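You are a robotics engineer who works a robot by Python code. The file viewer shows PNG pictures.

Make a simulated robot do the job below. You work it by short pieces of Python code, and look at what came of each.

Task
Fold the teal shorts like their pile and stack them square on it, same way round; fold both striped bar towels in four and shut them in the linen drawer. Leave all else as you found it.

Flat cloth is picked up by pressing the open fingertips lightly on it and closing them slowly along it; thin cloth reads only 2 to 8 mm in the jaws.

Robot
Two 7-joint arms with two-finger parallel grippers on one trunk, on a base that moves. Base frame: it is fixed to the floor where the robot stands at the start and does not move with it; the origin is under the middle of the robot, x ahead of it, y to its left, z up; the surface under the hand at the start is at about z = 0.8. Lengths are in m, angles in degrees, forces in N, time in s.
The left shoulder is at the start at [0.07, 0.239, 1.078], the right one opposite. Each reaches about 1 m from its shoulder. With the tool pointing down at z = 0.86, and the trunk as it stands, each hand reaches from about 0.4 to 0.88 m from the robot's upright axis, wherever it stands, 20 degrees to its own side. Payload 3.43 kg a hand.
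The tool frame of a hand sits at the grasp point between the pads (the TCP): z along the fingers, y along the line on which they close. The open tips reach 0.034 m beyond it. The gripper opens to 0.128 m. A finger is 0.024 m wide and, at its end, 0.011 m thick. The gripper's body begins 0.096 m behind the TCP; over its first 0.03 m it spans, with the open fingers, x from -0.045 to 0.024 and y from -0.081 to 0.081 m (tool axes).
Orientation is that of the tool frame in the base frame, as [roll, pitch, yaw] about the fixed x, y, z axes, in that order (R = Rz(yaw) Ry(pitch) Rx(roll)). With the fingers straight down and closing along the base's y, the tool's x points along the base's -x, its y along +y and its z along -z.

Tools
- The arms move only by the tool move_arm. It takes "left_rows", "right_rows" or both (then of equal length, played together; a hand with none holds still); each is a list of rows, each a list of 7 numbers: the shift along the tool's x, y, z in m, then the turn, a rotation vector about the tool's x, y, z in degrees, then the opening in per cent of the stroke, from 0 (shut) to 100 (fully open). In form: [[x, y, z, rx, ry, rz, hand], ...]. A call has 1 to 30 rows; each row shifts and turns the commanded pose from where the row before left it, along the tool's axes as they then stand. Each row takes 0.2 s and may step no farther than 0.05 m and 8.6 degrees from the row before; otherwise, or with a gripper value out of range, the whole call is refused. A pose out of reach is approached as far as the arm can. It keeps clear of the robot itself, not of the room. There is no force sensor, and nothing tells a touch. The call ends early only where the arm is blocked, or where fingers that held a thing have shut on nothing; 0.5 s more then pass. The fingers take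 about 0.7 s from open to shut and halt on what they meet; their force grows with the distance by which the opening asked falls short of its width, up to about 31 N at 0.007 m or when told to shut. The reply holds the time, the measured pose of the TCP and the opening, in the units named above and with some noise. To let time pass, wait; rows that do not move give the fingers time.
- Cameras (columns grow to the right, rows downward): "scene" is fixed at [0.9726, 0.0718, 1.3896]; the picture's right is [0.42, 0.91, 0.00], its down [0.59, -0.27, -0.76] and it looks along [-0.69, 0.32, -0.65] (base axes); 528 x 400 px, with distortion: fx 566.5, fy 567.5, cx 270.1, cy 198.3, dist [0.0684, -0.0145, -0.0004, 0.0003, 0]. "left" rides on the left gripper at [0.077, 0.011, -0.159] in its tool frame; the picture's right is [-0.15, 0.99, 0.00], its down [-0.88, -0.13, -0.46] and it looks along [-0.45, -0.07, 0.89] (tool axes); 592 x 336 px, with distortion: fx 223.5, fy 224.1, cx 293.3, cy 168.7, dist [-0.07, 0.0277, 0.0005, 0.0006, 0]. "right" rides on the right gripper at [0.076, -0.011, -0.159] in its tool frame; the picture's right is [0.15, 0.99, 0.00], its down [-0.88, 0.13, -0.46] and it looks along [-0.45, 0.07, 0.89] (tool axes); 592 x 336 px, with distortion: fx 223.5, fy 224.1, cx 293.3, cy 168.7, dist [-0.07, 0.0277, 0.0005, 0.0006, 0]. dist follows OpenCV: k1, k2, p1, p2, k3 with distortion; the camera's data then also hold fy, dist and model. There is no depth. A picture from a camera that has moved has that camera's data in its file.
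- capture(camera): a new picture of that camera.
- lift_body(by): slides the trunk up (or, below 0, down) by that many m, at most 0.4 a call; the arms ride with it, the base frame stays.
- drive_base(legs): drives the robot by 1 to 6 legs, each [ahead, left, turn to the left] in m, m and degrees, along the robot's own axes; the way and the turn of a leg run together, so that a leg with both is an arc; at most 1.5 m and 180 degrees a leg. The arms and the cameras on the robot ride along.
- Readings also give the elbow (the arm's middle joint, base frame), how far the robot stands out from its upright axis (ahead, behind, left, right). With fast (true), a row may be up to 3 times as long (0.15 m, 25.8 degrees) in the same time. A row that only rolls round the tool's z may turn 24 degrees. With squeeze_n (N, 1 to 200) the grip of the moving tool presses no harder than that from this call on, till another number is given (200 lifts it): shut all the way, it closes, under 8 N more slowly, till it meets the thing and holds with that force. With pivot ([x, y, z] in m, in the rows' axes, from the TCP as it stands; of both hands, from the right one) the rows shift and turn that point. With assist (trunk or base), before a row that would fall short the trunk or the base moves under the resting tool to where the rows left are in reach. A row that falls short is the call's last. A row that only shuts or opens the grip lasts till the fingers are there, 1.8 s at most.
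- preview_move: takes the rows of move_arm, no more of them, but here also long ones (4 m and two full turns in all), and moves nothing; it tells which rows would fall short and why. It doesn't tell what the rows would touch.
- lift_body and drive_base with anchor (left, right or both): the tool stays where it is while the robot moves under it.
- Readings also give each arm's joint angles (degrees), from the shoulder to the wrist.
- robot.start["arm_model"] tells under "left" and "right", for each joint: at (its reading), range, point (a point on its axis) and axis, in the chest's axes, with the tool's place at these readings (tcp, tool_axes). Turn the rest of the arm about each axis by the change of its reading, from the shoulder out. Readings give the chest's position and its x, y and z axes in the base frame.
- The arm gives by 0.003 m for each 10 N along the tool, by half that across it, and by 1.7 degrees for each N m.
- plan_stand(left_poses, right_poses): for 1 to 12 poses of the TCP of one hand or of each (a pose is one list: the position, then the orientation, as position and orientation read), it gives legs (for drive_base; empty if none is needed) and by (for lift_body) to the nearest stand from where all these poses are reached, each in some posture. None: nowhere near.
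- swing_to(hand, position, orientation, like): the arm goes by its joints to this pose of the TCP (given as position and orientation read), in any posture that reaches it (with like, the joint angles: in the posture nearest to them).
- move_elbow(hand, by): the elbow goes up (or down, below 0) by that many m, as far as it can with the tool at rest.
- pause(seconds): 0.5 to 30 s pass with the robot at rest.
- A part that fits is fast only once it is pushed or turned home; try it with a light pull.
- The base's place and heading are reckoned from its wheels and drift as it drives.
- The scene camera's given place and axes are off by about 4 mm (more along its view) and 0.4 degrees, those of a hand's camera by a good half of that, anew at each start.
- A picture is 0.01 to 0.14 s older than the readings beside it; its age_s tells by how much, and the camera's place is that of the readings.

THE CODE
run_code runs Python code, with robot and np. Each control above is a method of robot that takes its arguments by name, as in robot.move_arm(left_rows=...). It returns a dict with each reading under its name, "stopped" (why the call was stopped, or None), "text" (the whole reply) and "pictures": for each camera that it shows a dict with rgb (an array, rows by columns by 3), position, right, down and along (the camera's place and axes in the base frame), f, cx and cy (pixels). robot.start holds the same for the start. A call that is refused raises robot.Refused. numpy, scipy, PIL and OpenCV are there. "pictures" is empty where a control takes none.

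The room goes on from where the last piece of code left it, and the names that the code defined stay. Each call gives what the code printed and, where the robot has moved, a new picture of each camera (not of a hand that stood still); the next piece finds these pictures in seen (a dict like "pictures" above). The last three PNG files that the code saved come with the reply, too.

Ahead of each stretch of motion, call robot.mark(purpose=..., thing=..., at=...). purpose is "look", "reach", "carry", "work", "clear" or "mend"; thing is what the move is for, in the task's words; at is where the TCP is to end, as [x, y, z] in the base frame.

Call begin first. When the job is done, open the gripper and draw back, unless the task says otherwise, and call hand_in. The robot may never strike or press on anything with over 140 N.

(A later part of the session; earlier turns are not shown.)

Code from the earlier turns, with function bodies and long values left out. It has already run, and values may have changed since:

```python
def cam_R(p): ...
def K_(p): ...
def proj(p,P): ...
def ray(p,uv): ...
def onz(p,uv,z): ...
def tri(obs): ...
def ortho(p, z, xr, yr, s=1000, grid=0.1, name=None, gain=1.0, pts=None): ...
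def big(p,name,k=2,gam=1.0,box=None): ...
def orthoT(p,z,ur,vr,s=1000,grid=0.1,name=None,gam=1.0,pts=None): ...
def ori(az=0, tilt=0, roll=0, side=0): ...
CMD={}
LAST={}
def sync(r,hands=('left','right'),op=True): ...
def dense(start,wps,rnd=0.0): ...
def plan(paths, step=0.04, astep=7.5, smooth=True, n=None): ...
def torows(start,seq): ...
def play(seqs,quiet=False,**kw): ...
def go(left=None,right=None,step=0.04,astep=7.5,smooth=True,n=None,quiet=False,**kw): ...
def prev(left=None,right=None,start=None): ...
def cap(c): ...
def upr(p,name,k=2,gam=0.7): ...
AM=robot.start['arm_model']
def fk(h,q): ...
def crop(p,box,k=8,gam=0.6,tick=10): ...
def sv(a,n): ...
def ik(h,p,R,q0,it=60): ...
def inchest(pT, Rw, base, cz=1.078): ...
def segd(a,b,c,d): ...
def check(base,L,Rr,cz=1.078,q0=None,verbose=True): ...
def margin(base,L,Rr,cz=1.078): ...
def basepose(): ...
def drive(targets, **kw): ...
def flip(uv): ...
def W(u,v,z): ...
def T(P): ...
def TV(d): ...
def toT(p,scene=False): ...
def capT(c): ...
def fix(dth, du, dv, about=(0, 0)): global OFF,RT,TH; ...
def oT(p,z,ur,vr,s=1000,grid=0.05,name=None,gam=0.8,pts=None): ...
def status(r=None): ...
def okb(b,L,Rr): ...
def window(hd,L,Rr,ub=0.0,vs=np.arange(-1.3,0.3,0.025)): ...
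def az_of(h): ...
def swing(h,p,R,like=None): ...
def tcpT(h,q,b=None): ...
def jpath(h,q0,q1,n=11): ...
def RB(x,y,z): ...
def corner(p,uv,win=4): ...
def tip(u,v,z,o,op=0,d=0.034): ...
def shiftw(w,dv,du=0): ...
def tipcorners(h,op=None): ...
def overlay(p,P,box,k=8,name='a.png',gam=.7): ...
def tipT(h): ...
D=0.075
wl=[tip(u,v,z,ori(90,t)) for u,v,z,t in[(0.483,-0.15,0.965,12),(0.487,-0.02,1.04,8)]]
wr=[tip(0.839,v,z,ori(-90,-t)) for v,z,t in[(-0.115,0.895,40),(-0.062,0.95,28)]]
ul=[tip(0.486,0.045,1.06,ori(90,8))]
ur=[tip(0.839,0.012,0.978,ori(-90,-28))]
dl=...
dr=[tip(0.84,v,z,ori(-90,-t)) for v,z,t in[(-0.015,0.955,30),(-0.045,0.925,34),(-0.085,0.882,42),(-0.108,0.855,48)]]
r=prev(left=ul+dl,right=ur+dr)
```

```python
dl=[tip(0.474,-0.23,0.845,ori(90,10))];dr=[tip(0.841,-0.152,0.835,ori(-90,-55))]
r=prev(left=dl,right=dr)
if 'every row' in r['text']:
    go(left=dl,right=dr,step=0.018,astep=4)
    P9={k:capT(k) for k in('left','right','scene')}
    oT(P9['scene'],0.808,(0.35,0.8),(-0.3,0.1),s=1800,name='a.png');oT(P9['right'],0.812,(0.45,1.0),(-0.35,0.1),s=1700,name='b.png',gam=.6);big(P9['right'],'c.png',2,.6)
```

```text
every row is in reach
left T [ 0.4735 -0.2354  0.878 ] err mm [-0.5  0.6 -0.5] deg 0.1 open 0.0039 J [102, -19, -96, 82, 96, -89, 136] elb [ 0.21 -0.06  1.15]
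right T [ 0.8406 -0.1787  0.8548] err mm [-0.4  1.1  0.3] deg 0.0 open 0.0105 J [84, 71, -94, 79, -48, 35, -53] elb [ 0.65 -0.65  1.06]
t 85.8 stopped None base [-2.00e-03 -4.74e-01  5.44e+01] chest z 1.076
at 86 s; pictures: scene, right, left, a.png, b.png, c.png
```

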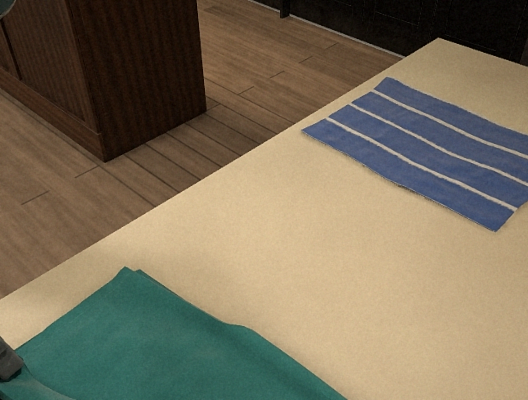

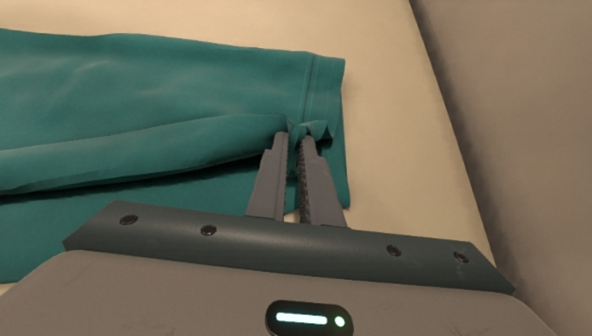

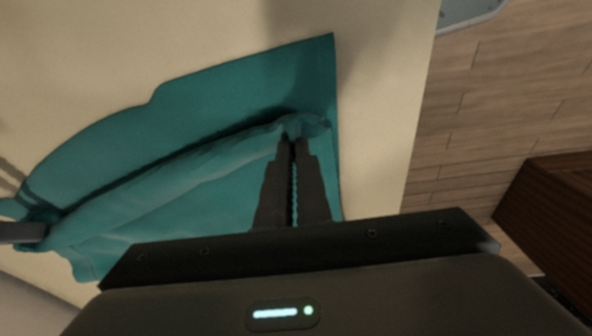

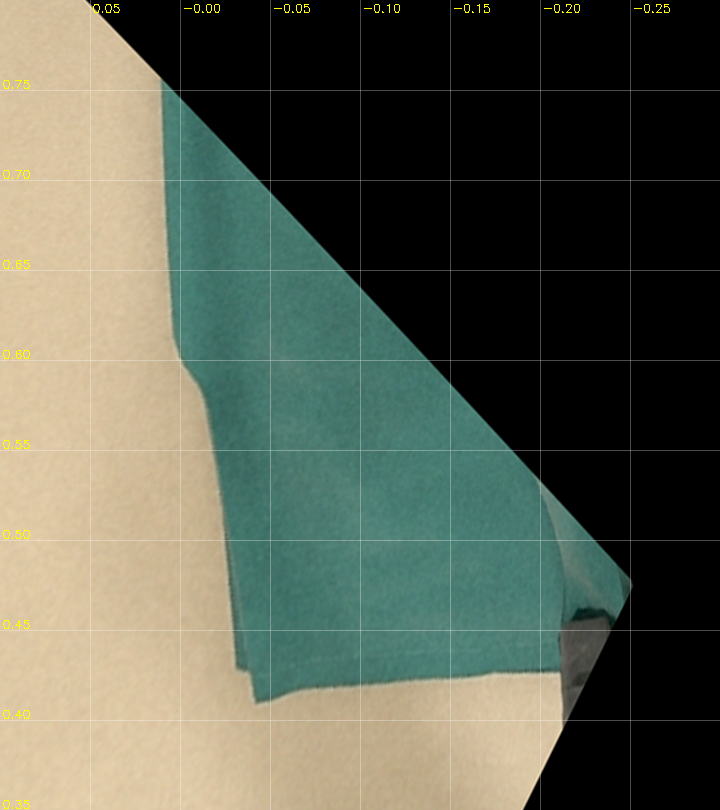

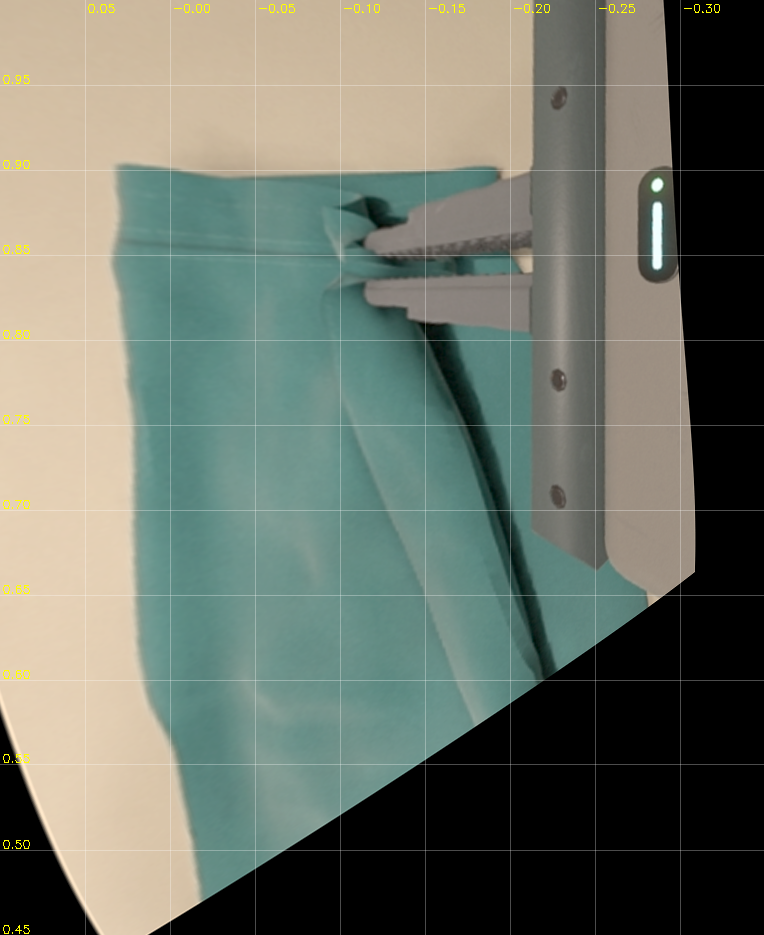

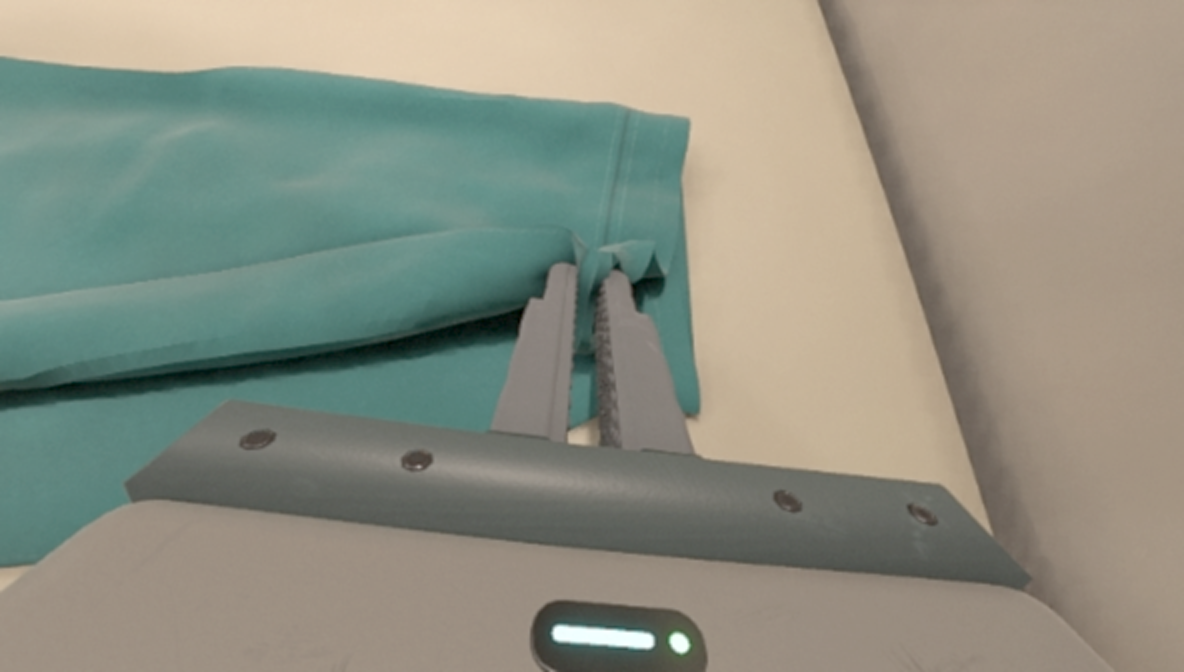

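```python
dr=[tip(0.842,-0.172,0.831,ori(-90,-60))]
go(right=dr,step=0.012,astep=4)
P9={k:capT(k) for k in('left','right','scene')}
oT(P9['scene'],0.812,(0.35,0.8),(-0.3,0.1),s=1800,name='a.png');oT(P9['right'],0.82,(0.45,1.0),(-0.35,0.1),s=1700,name='b.png',gam=.6);big(P9['right'],'c.png',2,.6)
```

```text
left T [ 0.4735 -0.2355  0.8781] err mm [-0.5  0.4 -0.4] deg 0.2 open 0.0039 J [102, -19, -96, 81, 96, -89, 136] elb [ 0.21 -0.06  1.15]
right T [ 0.8414 -0.2009  0.848 ] err mm [-0.6  0.6  0. ] deg 0.2 open 0.0105 J [76, 74, -89, 80, -38, 33, -65] elb [ 0.64 -0.67  1.04]
t 86.8 stopped None base [-2.00e-03 -4.74e-01  5.44e+01] chest z 1.076
at 87 s; pictures: scene, right, a.png, b.png, c.png
```

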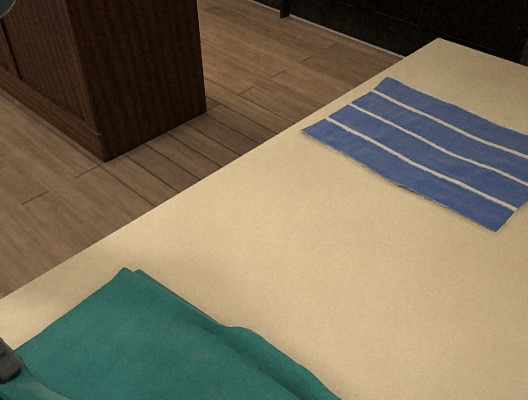

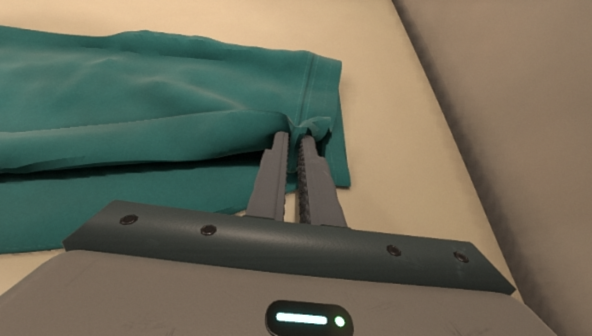

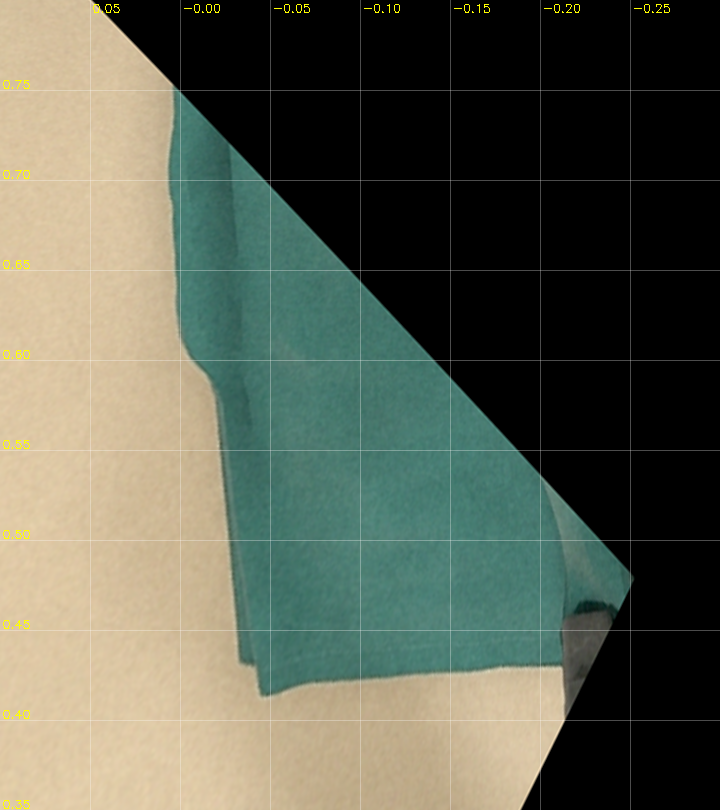

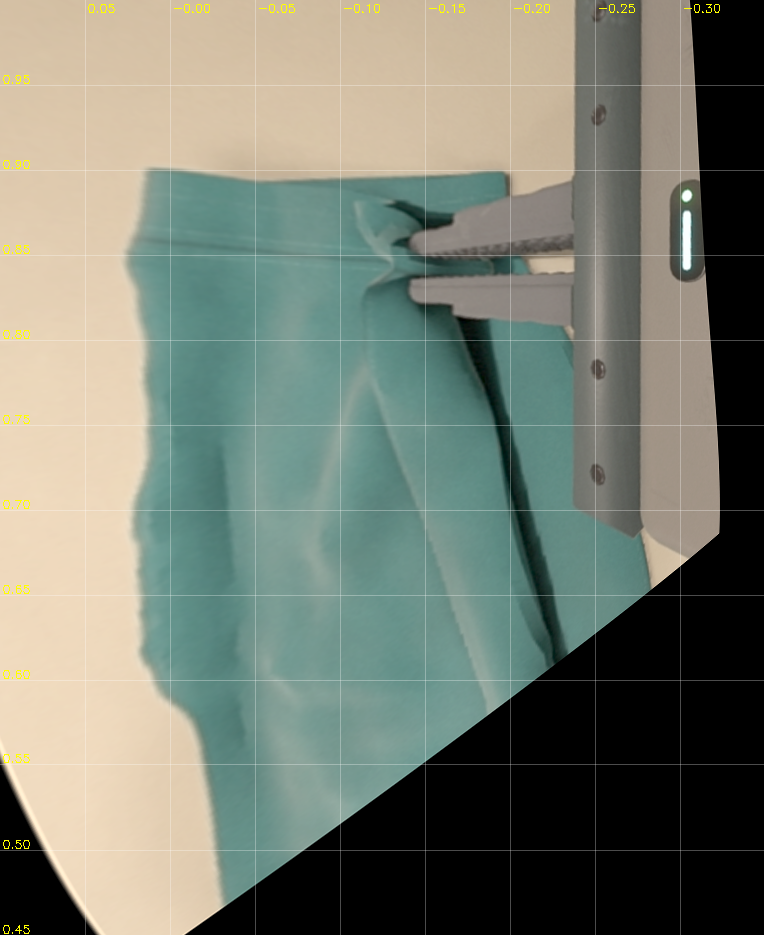

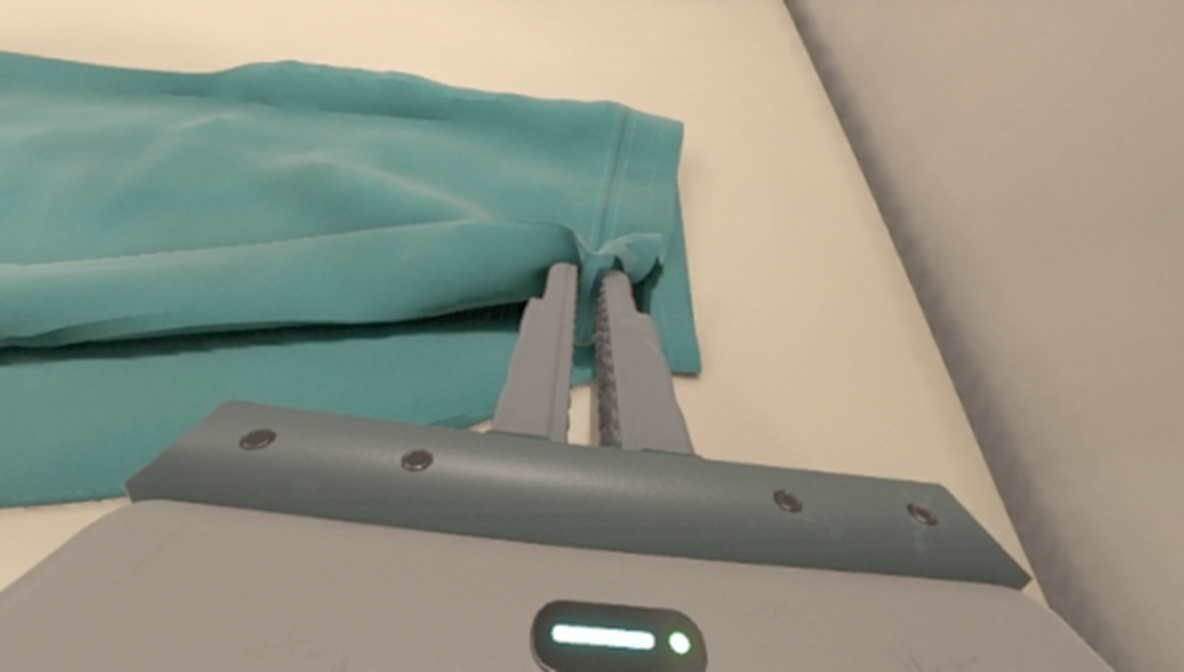

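```python
wl=[tip(0.462,-0.232,0.846,ori(90,10),25),tip(0.452,-0.245,0.85,ori(90,9),45),tip(0.452,-0.275,0.87,ori(90,5),45),tip(0.452,-0.27,0.93,ori(90,0),45)]
wr=[tip(0.853,-0.174,0.832,ori(-90,-60),25),tip(0.863,-0.186,0.836,ori(-90,-58),45),tip(0.863,-0.225,0.86,ori(-90,-50),45),tip(0.85,-0.25,0.93,ori(-90,-35),45)]
r=prev(left=wl,right=wr)
if 'every row' in r['text']:
    robot.mark(purpose='clear',thing='teal shorts',at=wr[-1][0].tolist())
    s=plan({'left':wl,'right':wr},step=0.02,astep=6)
    s={'left':[wl[0],wl[0]]+[w for w in s['left'] if w[2]>26],'right':[wr[0],wr[0]]+[w for w in s['right'] if w[2]>26]}
    s['left'][0]=tip(0.468,-0.231,0.845,ori(90,10),14);s['right'][0]=tip(0.847,-0.173,0.831,ori(-90,-60),14)
    play(s)
    P10={k:capT(k) for k in('left','right','scene')}
    oT(P10['right'],0.81,(0.35,1.0),(-0.4,0.1),s=1500,name='a.png',gam=.6);big(P10['left'],'b.png',2,.6);big(P10['right'],'c.png',2,.6)
```

```text
every row is in reach
left T [ 0.4513 -0.2707  0.9633] err mm [-0.7 -0.7 -0.7] deg 0.1 open 0.0581 J [105, -16, -86, 84, 104, -91, 137] elb [ 0.19 -0.05  1.19]
right T [ 0.8505 -0.2696  0.9582] err mm [ 0.5 -0.1  0.3] deg 0.1 open 0.0573 J [102, 74, -94, 79, -70, 68, -34] elb [ 0.64 -0.67  1.11]
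t 89.5 stopped None base [-2.00e-03 -4.74e-01  5.43e+01] chest z 1.0774
at 89 s; pictures: scene, right, left, a.png, b.png, c.png
```

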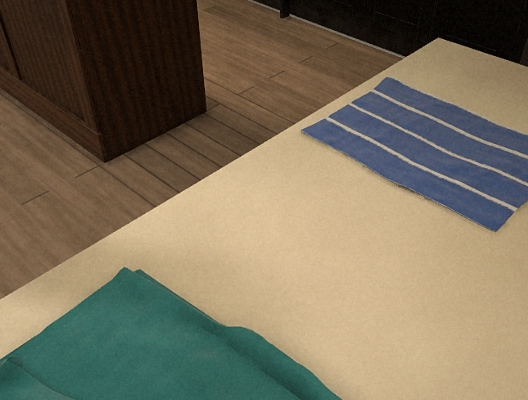

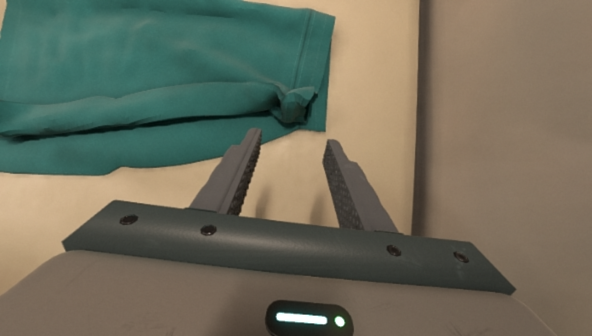

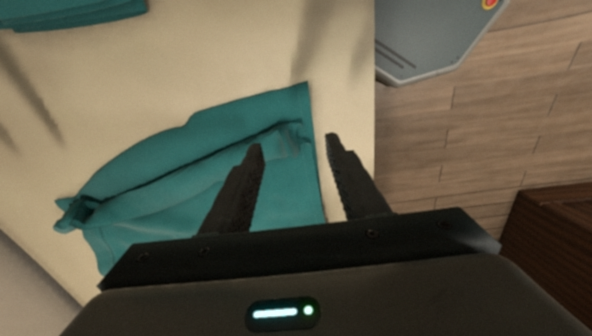

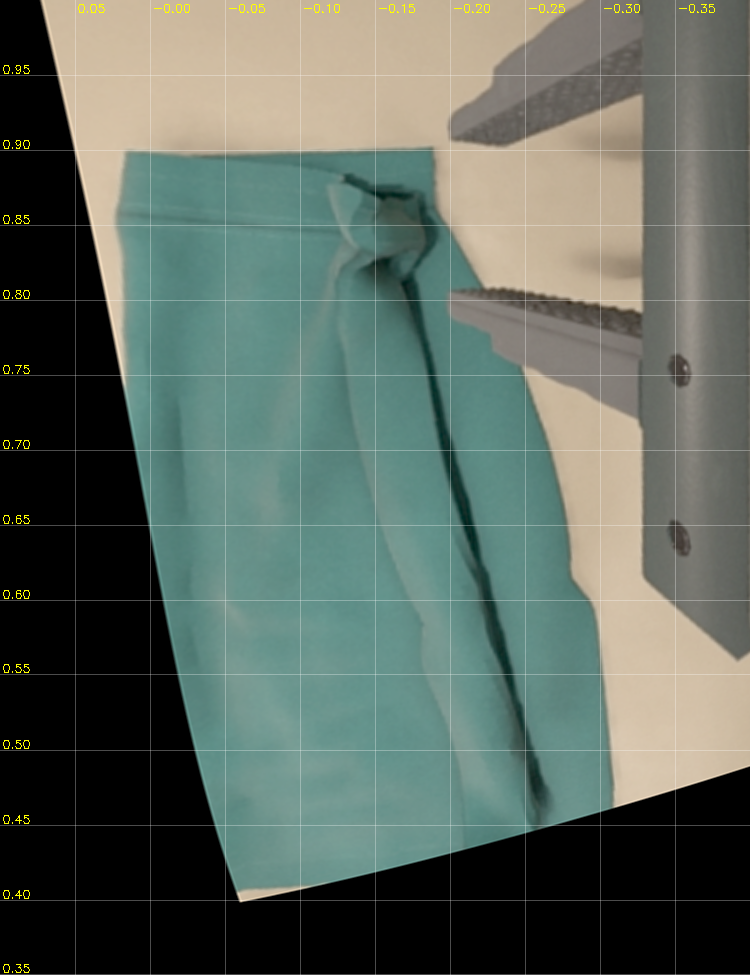

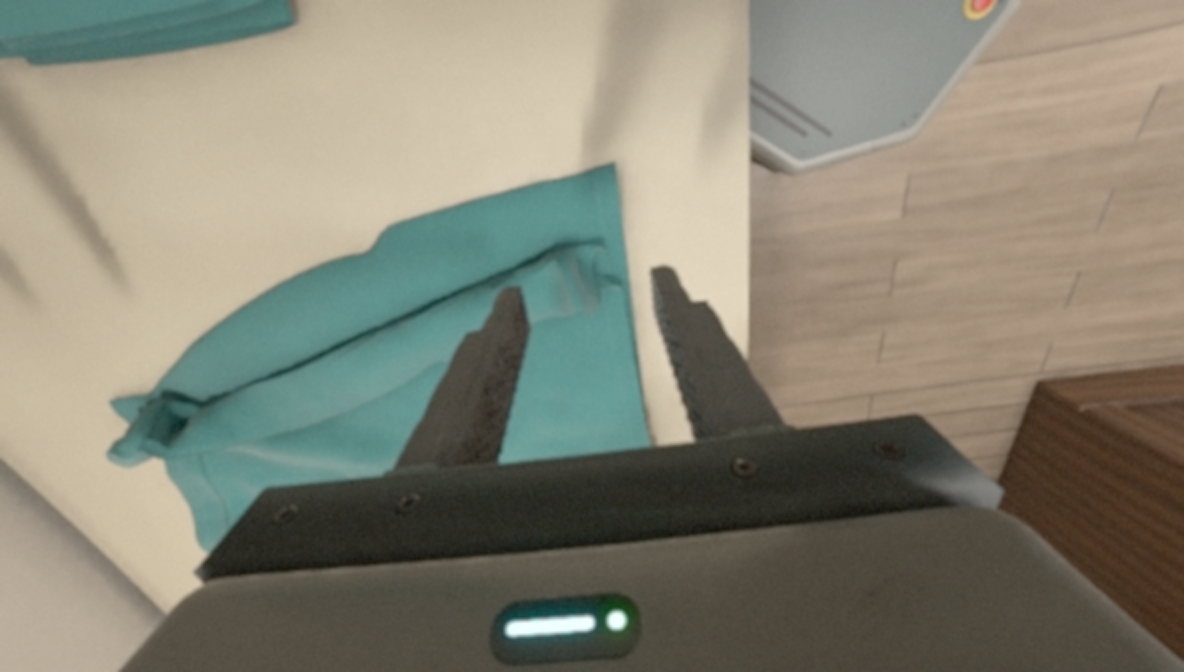

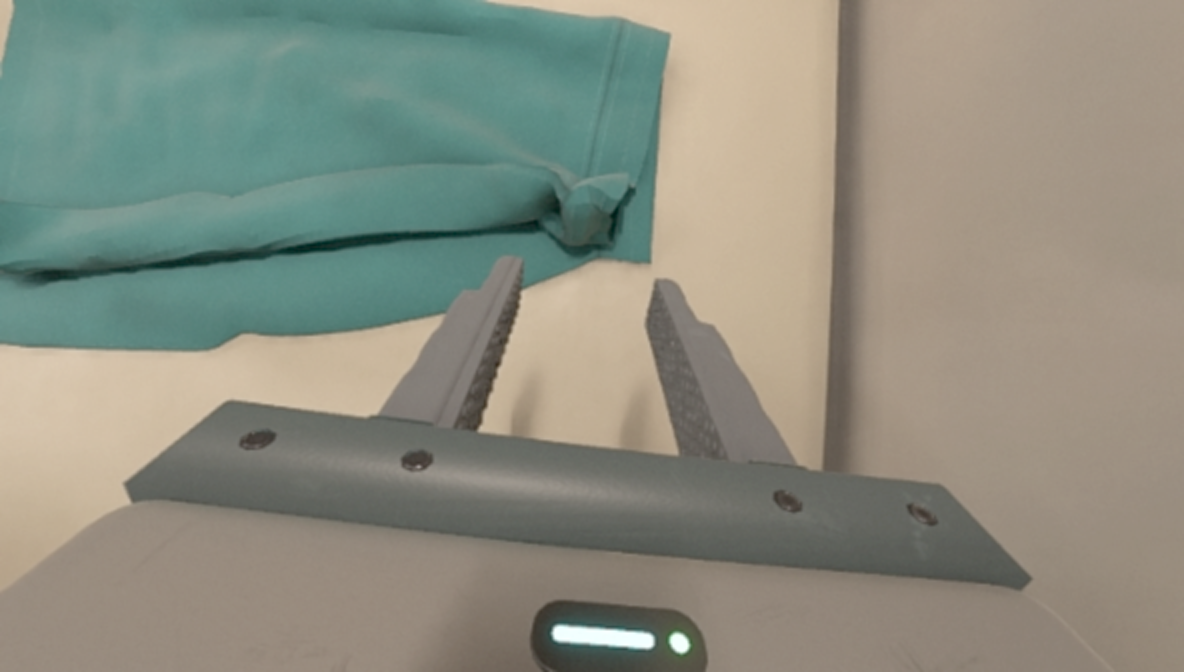

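```python
oT(P10['left'],0.815,(0.38,0.95),(-0.36,-0.05),s=1900,name='a.png',gam=.5);oT(P10['right'],0.815,(0.38,0.95),(-0.36,-0.05),s=1900,name='b.png',gam=.5)
sv(crop(P10['right'],(250,60,345,145),10,.5),'c.png')
```

```text
at 89 s; pictures: a.png, b.png, c.png
```

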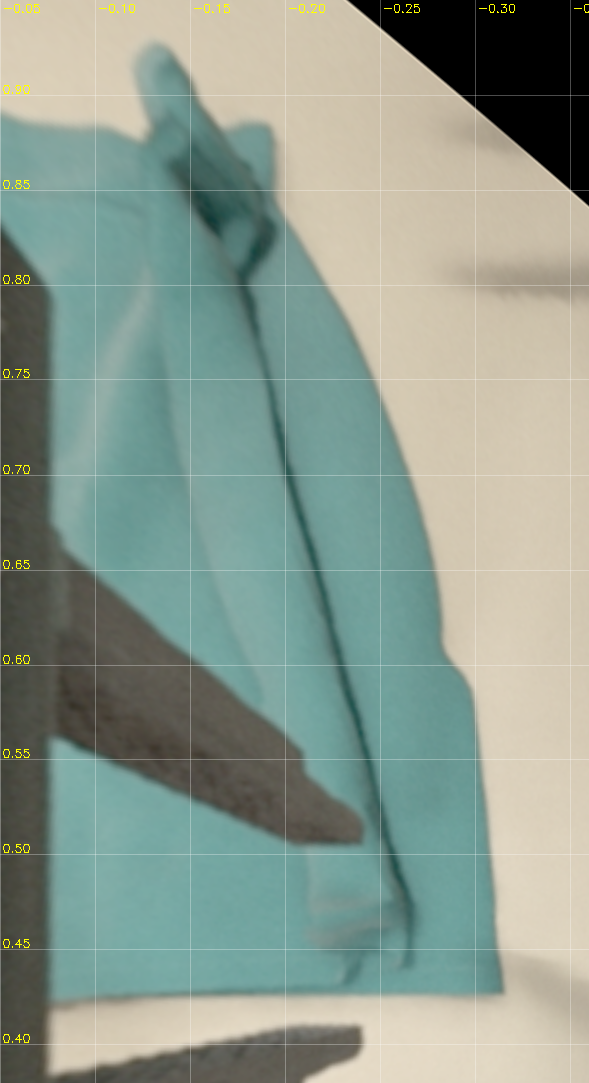

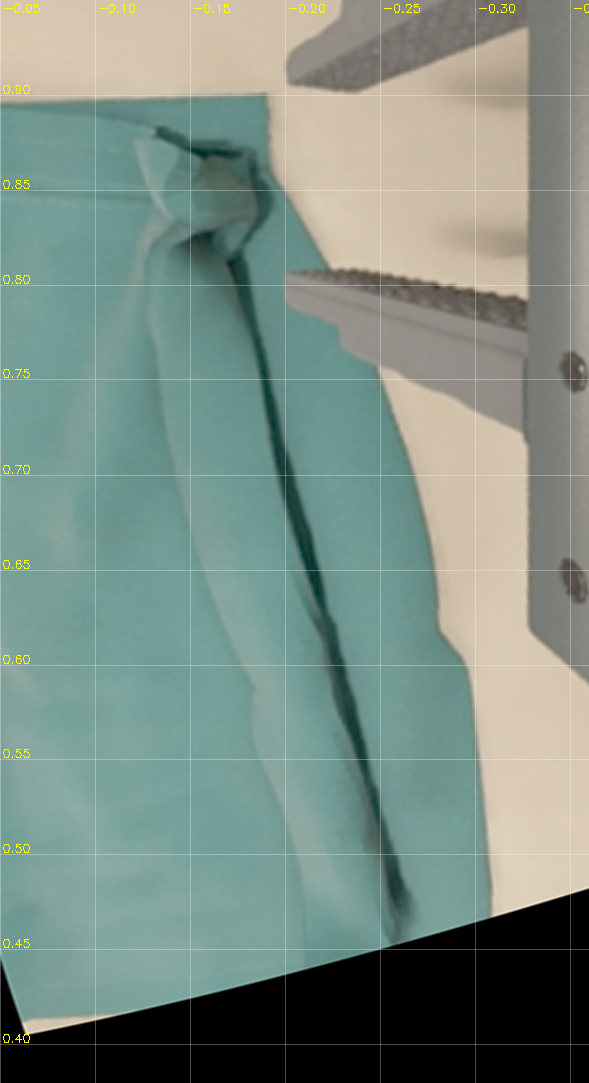

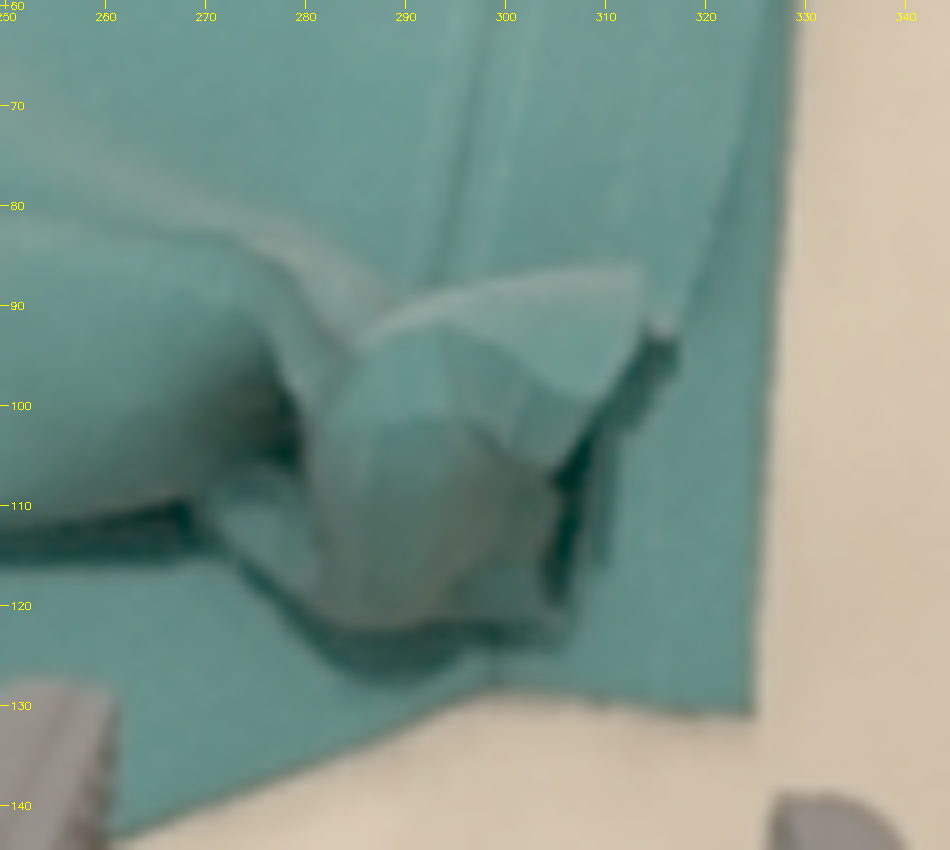

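```python
oS=ori(12,0,0,-3)
def spread_pose(u,v,z,o,op,sgn=-1):
    # (u,v,z): where the holding finger's tip stays; the other finger opens toward sgn * tool y
    w=tip(u,v,z,o,op);return (w[0]+o.apply([0,sgn*(op*0.00128/2+0.0055),0]),o,op)
print(TV(oS.apply([0,1,0])))
hl=(0.497,-0.178);hr=(0.775,-0.100)
wl=[spread_pose(hl[0],hl[1],0.86,oS,0),spread_pose(*hl,0.815,oS,0)]
wr=[spread_pose(hr[0],hr[1],0.89,oS,0),spread_pose(*hr,0.815,oS,0)]
r=prev(left=wl+[spread_pose(*hl,0.807,oS,100)],right=wr+[spread_pose(*hr,0.807,oS,100)])
if 'every row' in r['text']:
    robot.mark(purpose='mend',thing='teal shorts, folded-back side edge',at=wr[-1][0].tolist())
    s=plan({'left':wl,'right':wr},step=0.03,astep=8)
    for z in(0.81,0.8075):
        s['left'].append(spread_pose(*hl,z,oS,0));s['right'].append(spread_pose(*hr,z,oS,0))
    play(s)
```

```text
[-0.20762676  0.97680708 -0.05233596]
every row is in reach
left T [ 0.4974 -0.1818  0.8414] err mm [-0.4 -0.2 -0.3] deg 0.3 open 0.0 J [90, -13, -90, 74, 92, -88, 45] elb [ 0.19 -0.02  1.08]
right T [ 0.7758 -0.1023  0.8421] err mm [0.  1.4 0.4] deg 0.0 open 0.0 J [95, 38, -101, 56, -84, 88, -120] elb [ 0.63 -0.4   1.1 ]
t 93.6 stopped None base [-2.00e-03 -4.74e-01  5.44e+01] chest z 1.0791
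at 94 s; pictures: scene, right, left
```

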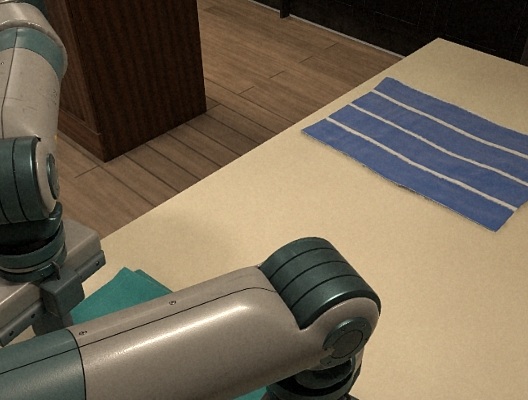

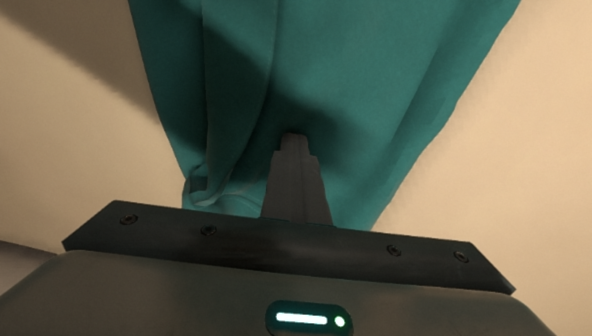

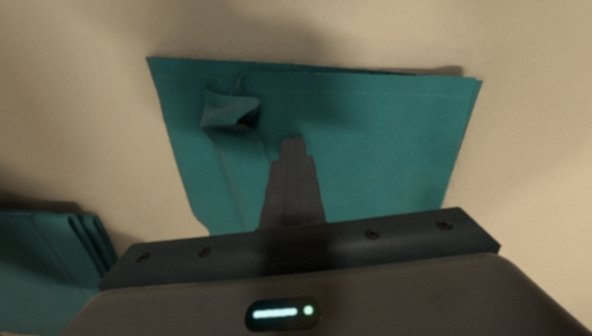

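```python
zl,zr=0.8047,0.8055
r=play({'left':[spread_pose(*hl,zl,oS,0)],'right':[spread_pose(*hr,zr,oS,0)]})
ez=lambda h:(LAST[h+'_position'][2]-CMD[h][0][2])*1000
if 0.3<ez('left')<3 and 0.3<ez('right')<3:
    ops=np.linspace(10,100,10)
    play({'left':[spread_pose(*hl,zl,oS,o) for o in ops],'right':[spread_pose(*hr,zr,oS,o) for o in ops]})
    P11={k:capT(k) for k in('left','right','scene')}
    big(P11['left'],'b.png',2,.5);big(P11['right'],'c.png',2,.5)
```

```text
left T [ 0.4972 -0.1819  0.8392] err mm [-0.6 -0.2  0.3] deg 0.3 open 0.0 J [90, -13, -90, 74, 92, -87, 45] elb [ 0.19 -0.02  1.08]
right T [ 0.7757 -0.1026  0.8402] err mm [-0.1  1.   0.5] deg 0.0 open 0.0 J [95, 38, -101, 56, -84, 88, -120] elb [ 0.63 -0.4   1.1 ]
t 94.4 stopped None base [-2.00e-03 -4.74e-01  5.43e+01] chest z 1.0792
at 94 s; pictures: scene
```

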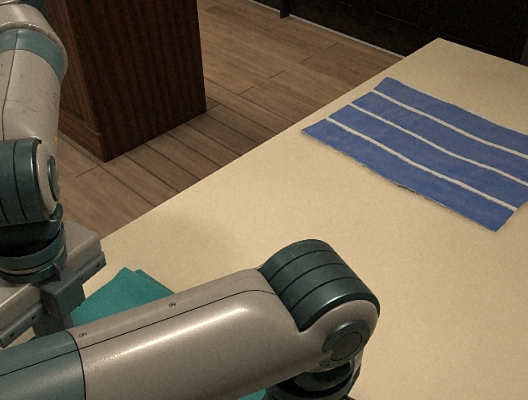

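```python
zl,zr=0.8035,0.8038
r=play({'left':[spread_pose(*hl,zl,oS,0)],'right':[spread_pose(*hr,zr,oS,0)]})
if 0.5<ez('left')<3.5 and 0.5<ez('right')<3.5:
    ops=np.linspace(10,100,10)
    play({'left':[spread_pose(*hl,zl,oS,o) for o in ops],'right':[spread_pose(*hr,zr,oS,o) for o in ops]})
    P11={k:capT(k) for k in('left','right','scene')}
    big(P11['left'],'b.png',2,.5);big(P11['right'],'c.png',2,.5)
```

```text
left T [ 0.4972 -0.1819  0.8387] err mm [-0.6 -0.3  1. ] deg 0.3 open 0.0 J [90, -13, -90, 74, 92, -87, 45] elb [ 0.19 -0.02  1.08]
right T [ 0.7755 -0.103   0.8394] err mm [-0.2  0.6  1.4] deg 0.0 open 0.0 J [95, 38, -101, 56, -84, 88, -120] elb [ 0.63 -0.4   1.1 ]
t 95.1 stopped None base [-2.00e-03 -4.74e-01  5.43e+01] chest z 1.0792
left T [ 0.5099 -0.2437  0.8411] err mm [-1.1  0.5  0. ] deg 0.9 open 0.1279 J [91, -20, -91, 72, 93, -87, 49] elb [ 0.22 -0.06  1.08]
right T [ 0.7884 -0.1651  0.8424] err mm [-0.7  1.1  1. ] deg 0.5 open 0.1275 J [98, 46, -104, 66, -83, 86, -119] elb [ 0.65 -0.47  1.11]
t 97.7 stopped None base [-2.00e-03 -4.74e-01  5.44e+01] chest z 1.0758
at 98 s; pictures: scene, right, left, b.png, c.png
```

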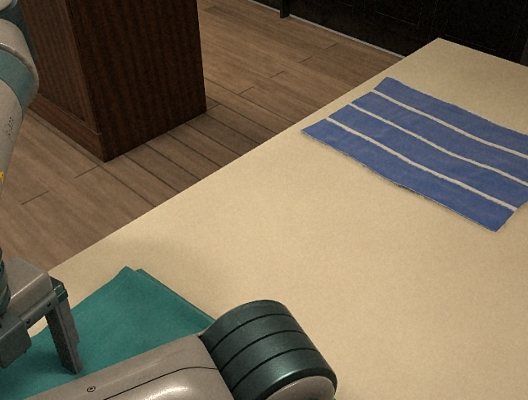

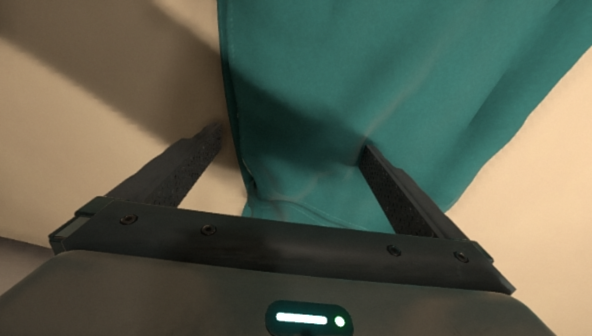

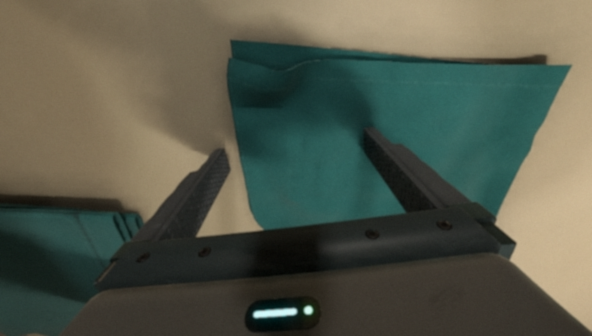

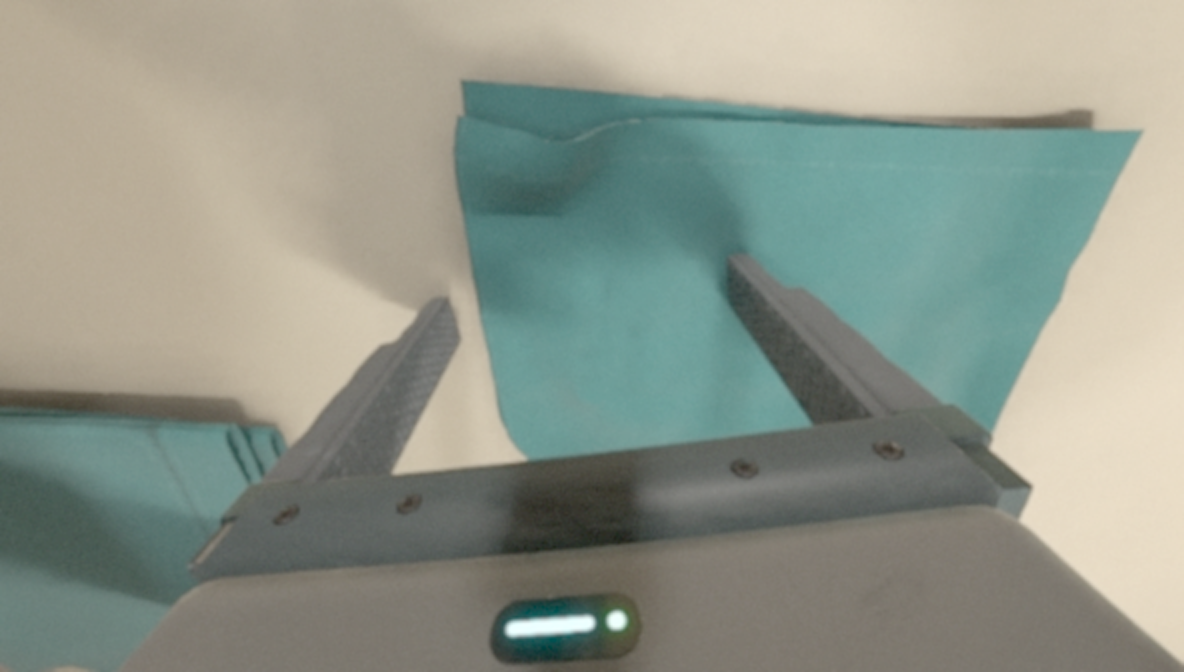

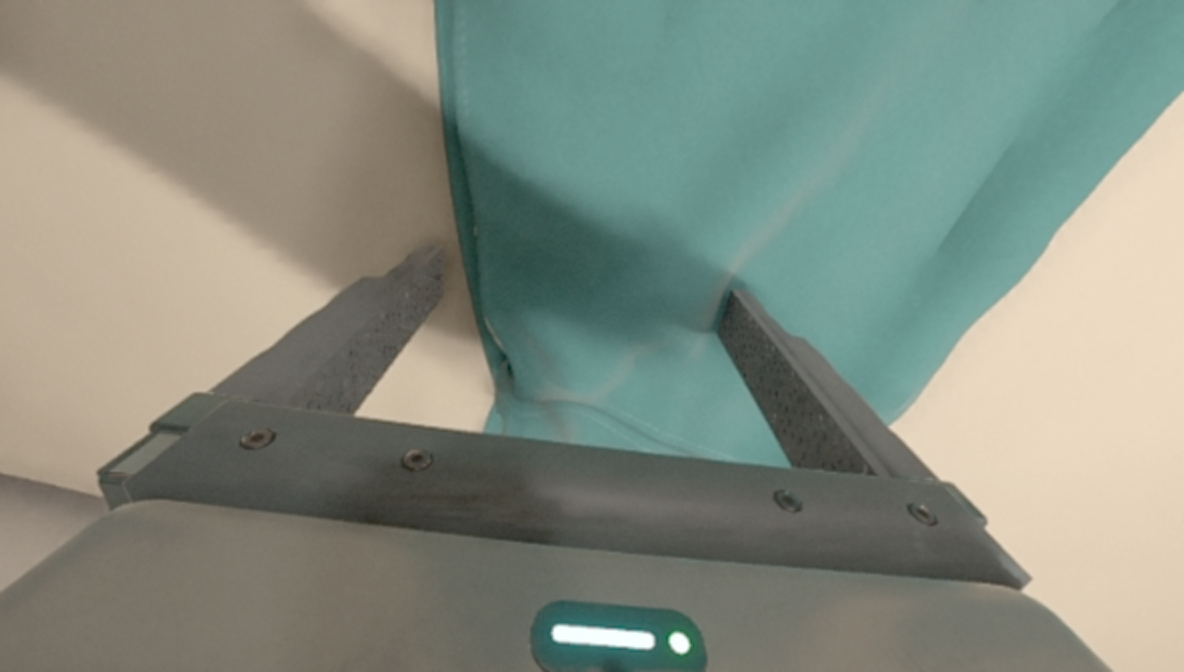

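```python
Q0={'right':[100,40,-100,70,-80,85,-60],'left':[95,20,-90,80,90,-90,-40]}
def marg2(b,L,Rr,cz=1.078):
    out,d=check(b,L,Rr,cz,verbose=False);m=99
    for h,o in out.items():
        lo,hi=np.array(AM[h]['range']).T
        if o[1]>0.001:return -1,d
        m=min(m,(o[0]-lo).min(),(hi-o[0]).min(),o[0][3]-20)
    return round(m,1),round(d,2)
for hd in(10,20,30,40):
    print(hd,[(round(v,2),*map(float,marg2((0,v,hd),((0.626,-0.04,0.84),ori(-90)),((0.626,-0.25,0.84),ori(-90))))) for v in np.arange(-0.55,-0.1,0.075)])
def tT(u,v,z,o): return (np.array([u,v,z])-TV(o.apply([0,0,0.034])),o)
for b in[(0.1,-1.15,45),(0.2,-1.2,55),(0.25,-1.15,55),(0.3,-1.2,60),(0.35,-1.2,65),(0.4,-1.2,70),(0.45,-1.25,75)]:
    print(b);
    for v,z,t in[(-0.42,1.08,45),(-0.68,0.85,65)]:
        check(b,tT(0.62,v,z,ori(0,0,0,t)),tT(0.83,v,z,ori(0,0,0,t)))
```

```text
10 [(np.float64(-0.55), 6.5, 0.21), (np.float64(-0.48), 19.6, 0.21), (np.float64(-0.4), 26.2, 0.21), (np.float64(-0.32), 26.2, 0.21), (np.float64(-0.25), 26.2, 0.21), (np.float64(-0.18), 26.2, 0.21), (np.float64(-0.1), 26.2, 0.21)]
20 [(np.float64(-0.55), 22.9, 0.21), (np.float64(-0.48), 26.1, 0.21), (np.float64(-0.4), 26.1, 0.21), (np.float64(-0.32), 26.2, 0.21), (np.float64(-0.25), 26.2, 0.21), (np.float64(-0.18), 25.1, 0.21), (np.float64(-0.1), 16.7, 0.21)]
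30 [(np.float64(-0.55), 23.6, 0.21), (np.float64(-0.48), 25.9, 0.21), (np.float64(-0.4), 26.0, 0.21), (np.float64(-0.32), 24.3, 0.21), (np.float64(-0.25), 18.1, 0.21), (np.float64(-0.18), 10.8, 0.21), (np.float64(-0.1), 2.4, 0.21)]
40 [(np.float64(-0.55), -1.0, 0.19142957029922017), (np.float64(-0.48), 11.1, 0.21), (np.float64(-0.4), 11.8, 0.21), (np.float64(-0.32), 8.1, 0.21), (np.float64(-0.25), 2.6, 0.21), (np.float64(-0.18), -1.0, 0.20999999999999996), (np.float64(-0.1), -1.0, 0.2099999999999999)]
(0.1, -1.15, 45)
(0.1, -1.15, 45) l e0.000 q[109, 0, -100, 41, 65, -93, -9] w[0.75, 0.01, 0.19] r e0.100 q[100, -5, -78, 5, -72, 65, -128] w[0.81, -0.14, 0.14] d 0.17
(0.1, -1.15, 45) l e0.000 q[92, -14, -112, 75, 51, -114, 41] w[0.52, -0.21, -0.11] r e0.000 q[75, 46, -83, 81, -75, 22, -117] w[0.67, -0.36, -0.11] d 0.20
(0.2, -1.2, 55)
(0.2, -1.2, 55) l e0.000 q[109, 2, -98, 49, 65, -90, -10] w[0.72, -0.01, 0.19] r e0.040 q[102, -2, -81, 7, -76, 63, -119] w[0.81, -0.18, 0.17] d 0.19
(0.2, -1.2, 55) l e0.000 q[93, -11, -112, 89, 48, -115, 43] w[0.46, -0.19, -0.11] r e0.000 q[78, 56, -91, 101, -131, 19, -54] w[0.58, -0.36, -0.11] d 0.21
(0.25, -1.15, 55)
(0.25, -1.15, 55) l e0.000 q[112, 11, -97, 73, 67, -97, 2] w[0.65, 0.0, 0.19] r e0.000 q[103, 14, -85, 44, -84, 60, -94] w[0.77, -0.17, 0.19] d 0.21
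(0.25, -1.15, 55) l e0.000 q[101, -15, -119, 102, 63, -114, 60] w[0.39, -0.18, -0.11] r e0.000 q[76, 61, -90, 115, -148, 25, -38] w[0.51, -0.35, -0.11] d 0.21
(0.3, -1.2, 60)
(0.3, -1.2, 60) l e0.000 q[111, 11, -96, 69, 65, -92, -5] w[0.67, 0.01, 0.19] r e0.000 q[104, 13, -86, 44, -87, 60, -88] w[0.77, -0.17, 0.19] d 0.21
(0.3, -1.2, 60) l e0.000 q[100, -10, -118, 107, 56, -114, 56] w[0.39, -0.14, -0.11] r e0.000 q[76, 60, -91, 118, -158, 33, -26] w[0.5, -0.32, -0.11] d 0.21
(0.35, -1.2, 65)
(0.35, -1.2, 65) l e0.000 q[111, 11, -95, 74, 66, -92, -5] w[0.64, 0.0, 0.19] r e0.000 q[106, 22, -90, 60, -92, 59, -74] w[0.73, -0.19, 0.19] d 0.21
(0.35, -1.2, 65) l e0.000 q[102, -11, -119, 113, 56, -113, 59] w[0.36, -0.13, -0.11] r e0.000 q[71, 63, -87, 127, -164, 43, -20] w[0.45, -0.32, -0.11] d 0.21
(0.4, -1.2, 70)
(0.4, -1.2, 70) l e0.000 q[111, 11, -94, 78, 66, -91, -5] w[0.63, -0.01, 0.19] r e0.000 q[108, 28, -93, 72, -96, 60, -62] w[0.7, -0.21, 0.19] d 0.21
(0.4, -1.2, 70) l e0.000 q[102, -11, -119, 118, 54, -114, 61] w[0.33, -0.12, -0.11] r e0.000 q[50, 63, -64, 135, -164, 55, -26] w[0.4, -0.31, -0.11] d 0.21
(0.45, -1.25, 75)
(0.45, -1.25, 75) l e0.000 q[110, 10, -93, 70, 65, -85, -14] w[0.66, -0.0, 0.19] r e0.000 q[108, 26, -94, 67, -98, 61, -59] w[0.71, -0.2, 0.19] d 0.21
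(0.45, -1.25, 75) l e0.000 q[97, -3, -116, 120, 41, -114, 49] w[0.35, -0.08, -0.11] r e0.000 q[39, 54, -49, 135, -164, 66, -34] w[0.41, -0.29, -0.11] d 0.21
at 98 s; pictures: none, as the robot has not moved
```

```python
wl=[(CMD['left'][0]+[0,0,0.04],oS,90),(W(0.47,-0.13,0.96),ori(-5),70)]
wr=[(CMD['right'][0]+[0,0,0.04],oS,90),(W(0.76,-0.15,0.99),ori(-5),70)]
robot.mark(purpose='clear',thing='teal shorts',at=wr[-1][0].tolist())
go(left=wl,right=wr,step=0.03)
P12={k:capT(k) for k in('left','right','scene')}
oT(P12['right'],0.81,(0.6,1.0),(-0.4,0.1),s=1900,name='a.png',gam=.5);oT(P12['left'],0.808,(0.33,0.8),(-0.4,0.1),s=1900,name='b.png',gam=.5);big(P12['right'],'c.png',4,.5,(150,0,450,230))
```

```text
left T [ 0.469  -0.1301  0.9597] err mm [-1.  -0.1 -0.3] deg 0.2 open 0.0889 J [100, -8, -83, 76, 98, -97, 25] elb [0.16 0.01 1.15]
right T [ 0.7592 -0.1497  0.9905] err mm [-0.8  0.3  0.5] deg 0.2 open 0.0885 J [109, 45, -100, 67, -79, 98, -99] elb [ 0.64 -0.47  1.18]
t 99.9 stopped None base [-2.00e-03 -4.74e-01  5.43e+01] chest z 1.0766
at 100 s; pictures: scene, right, left, a.png, b.png, c.png
```

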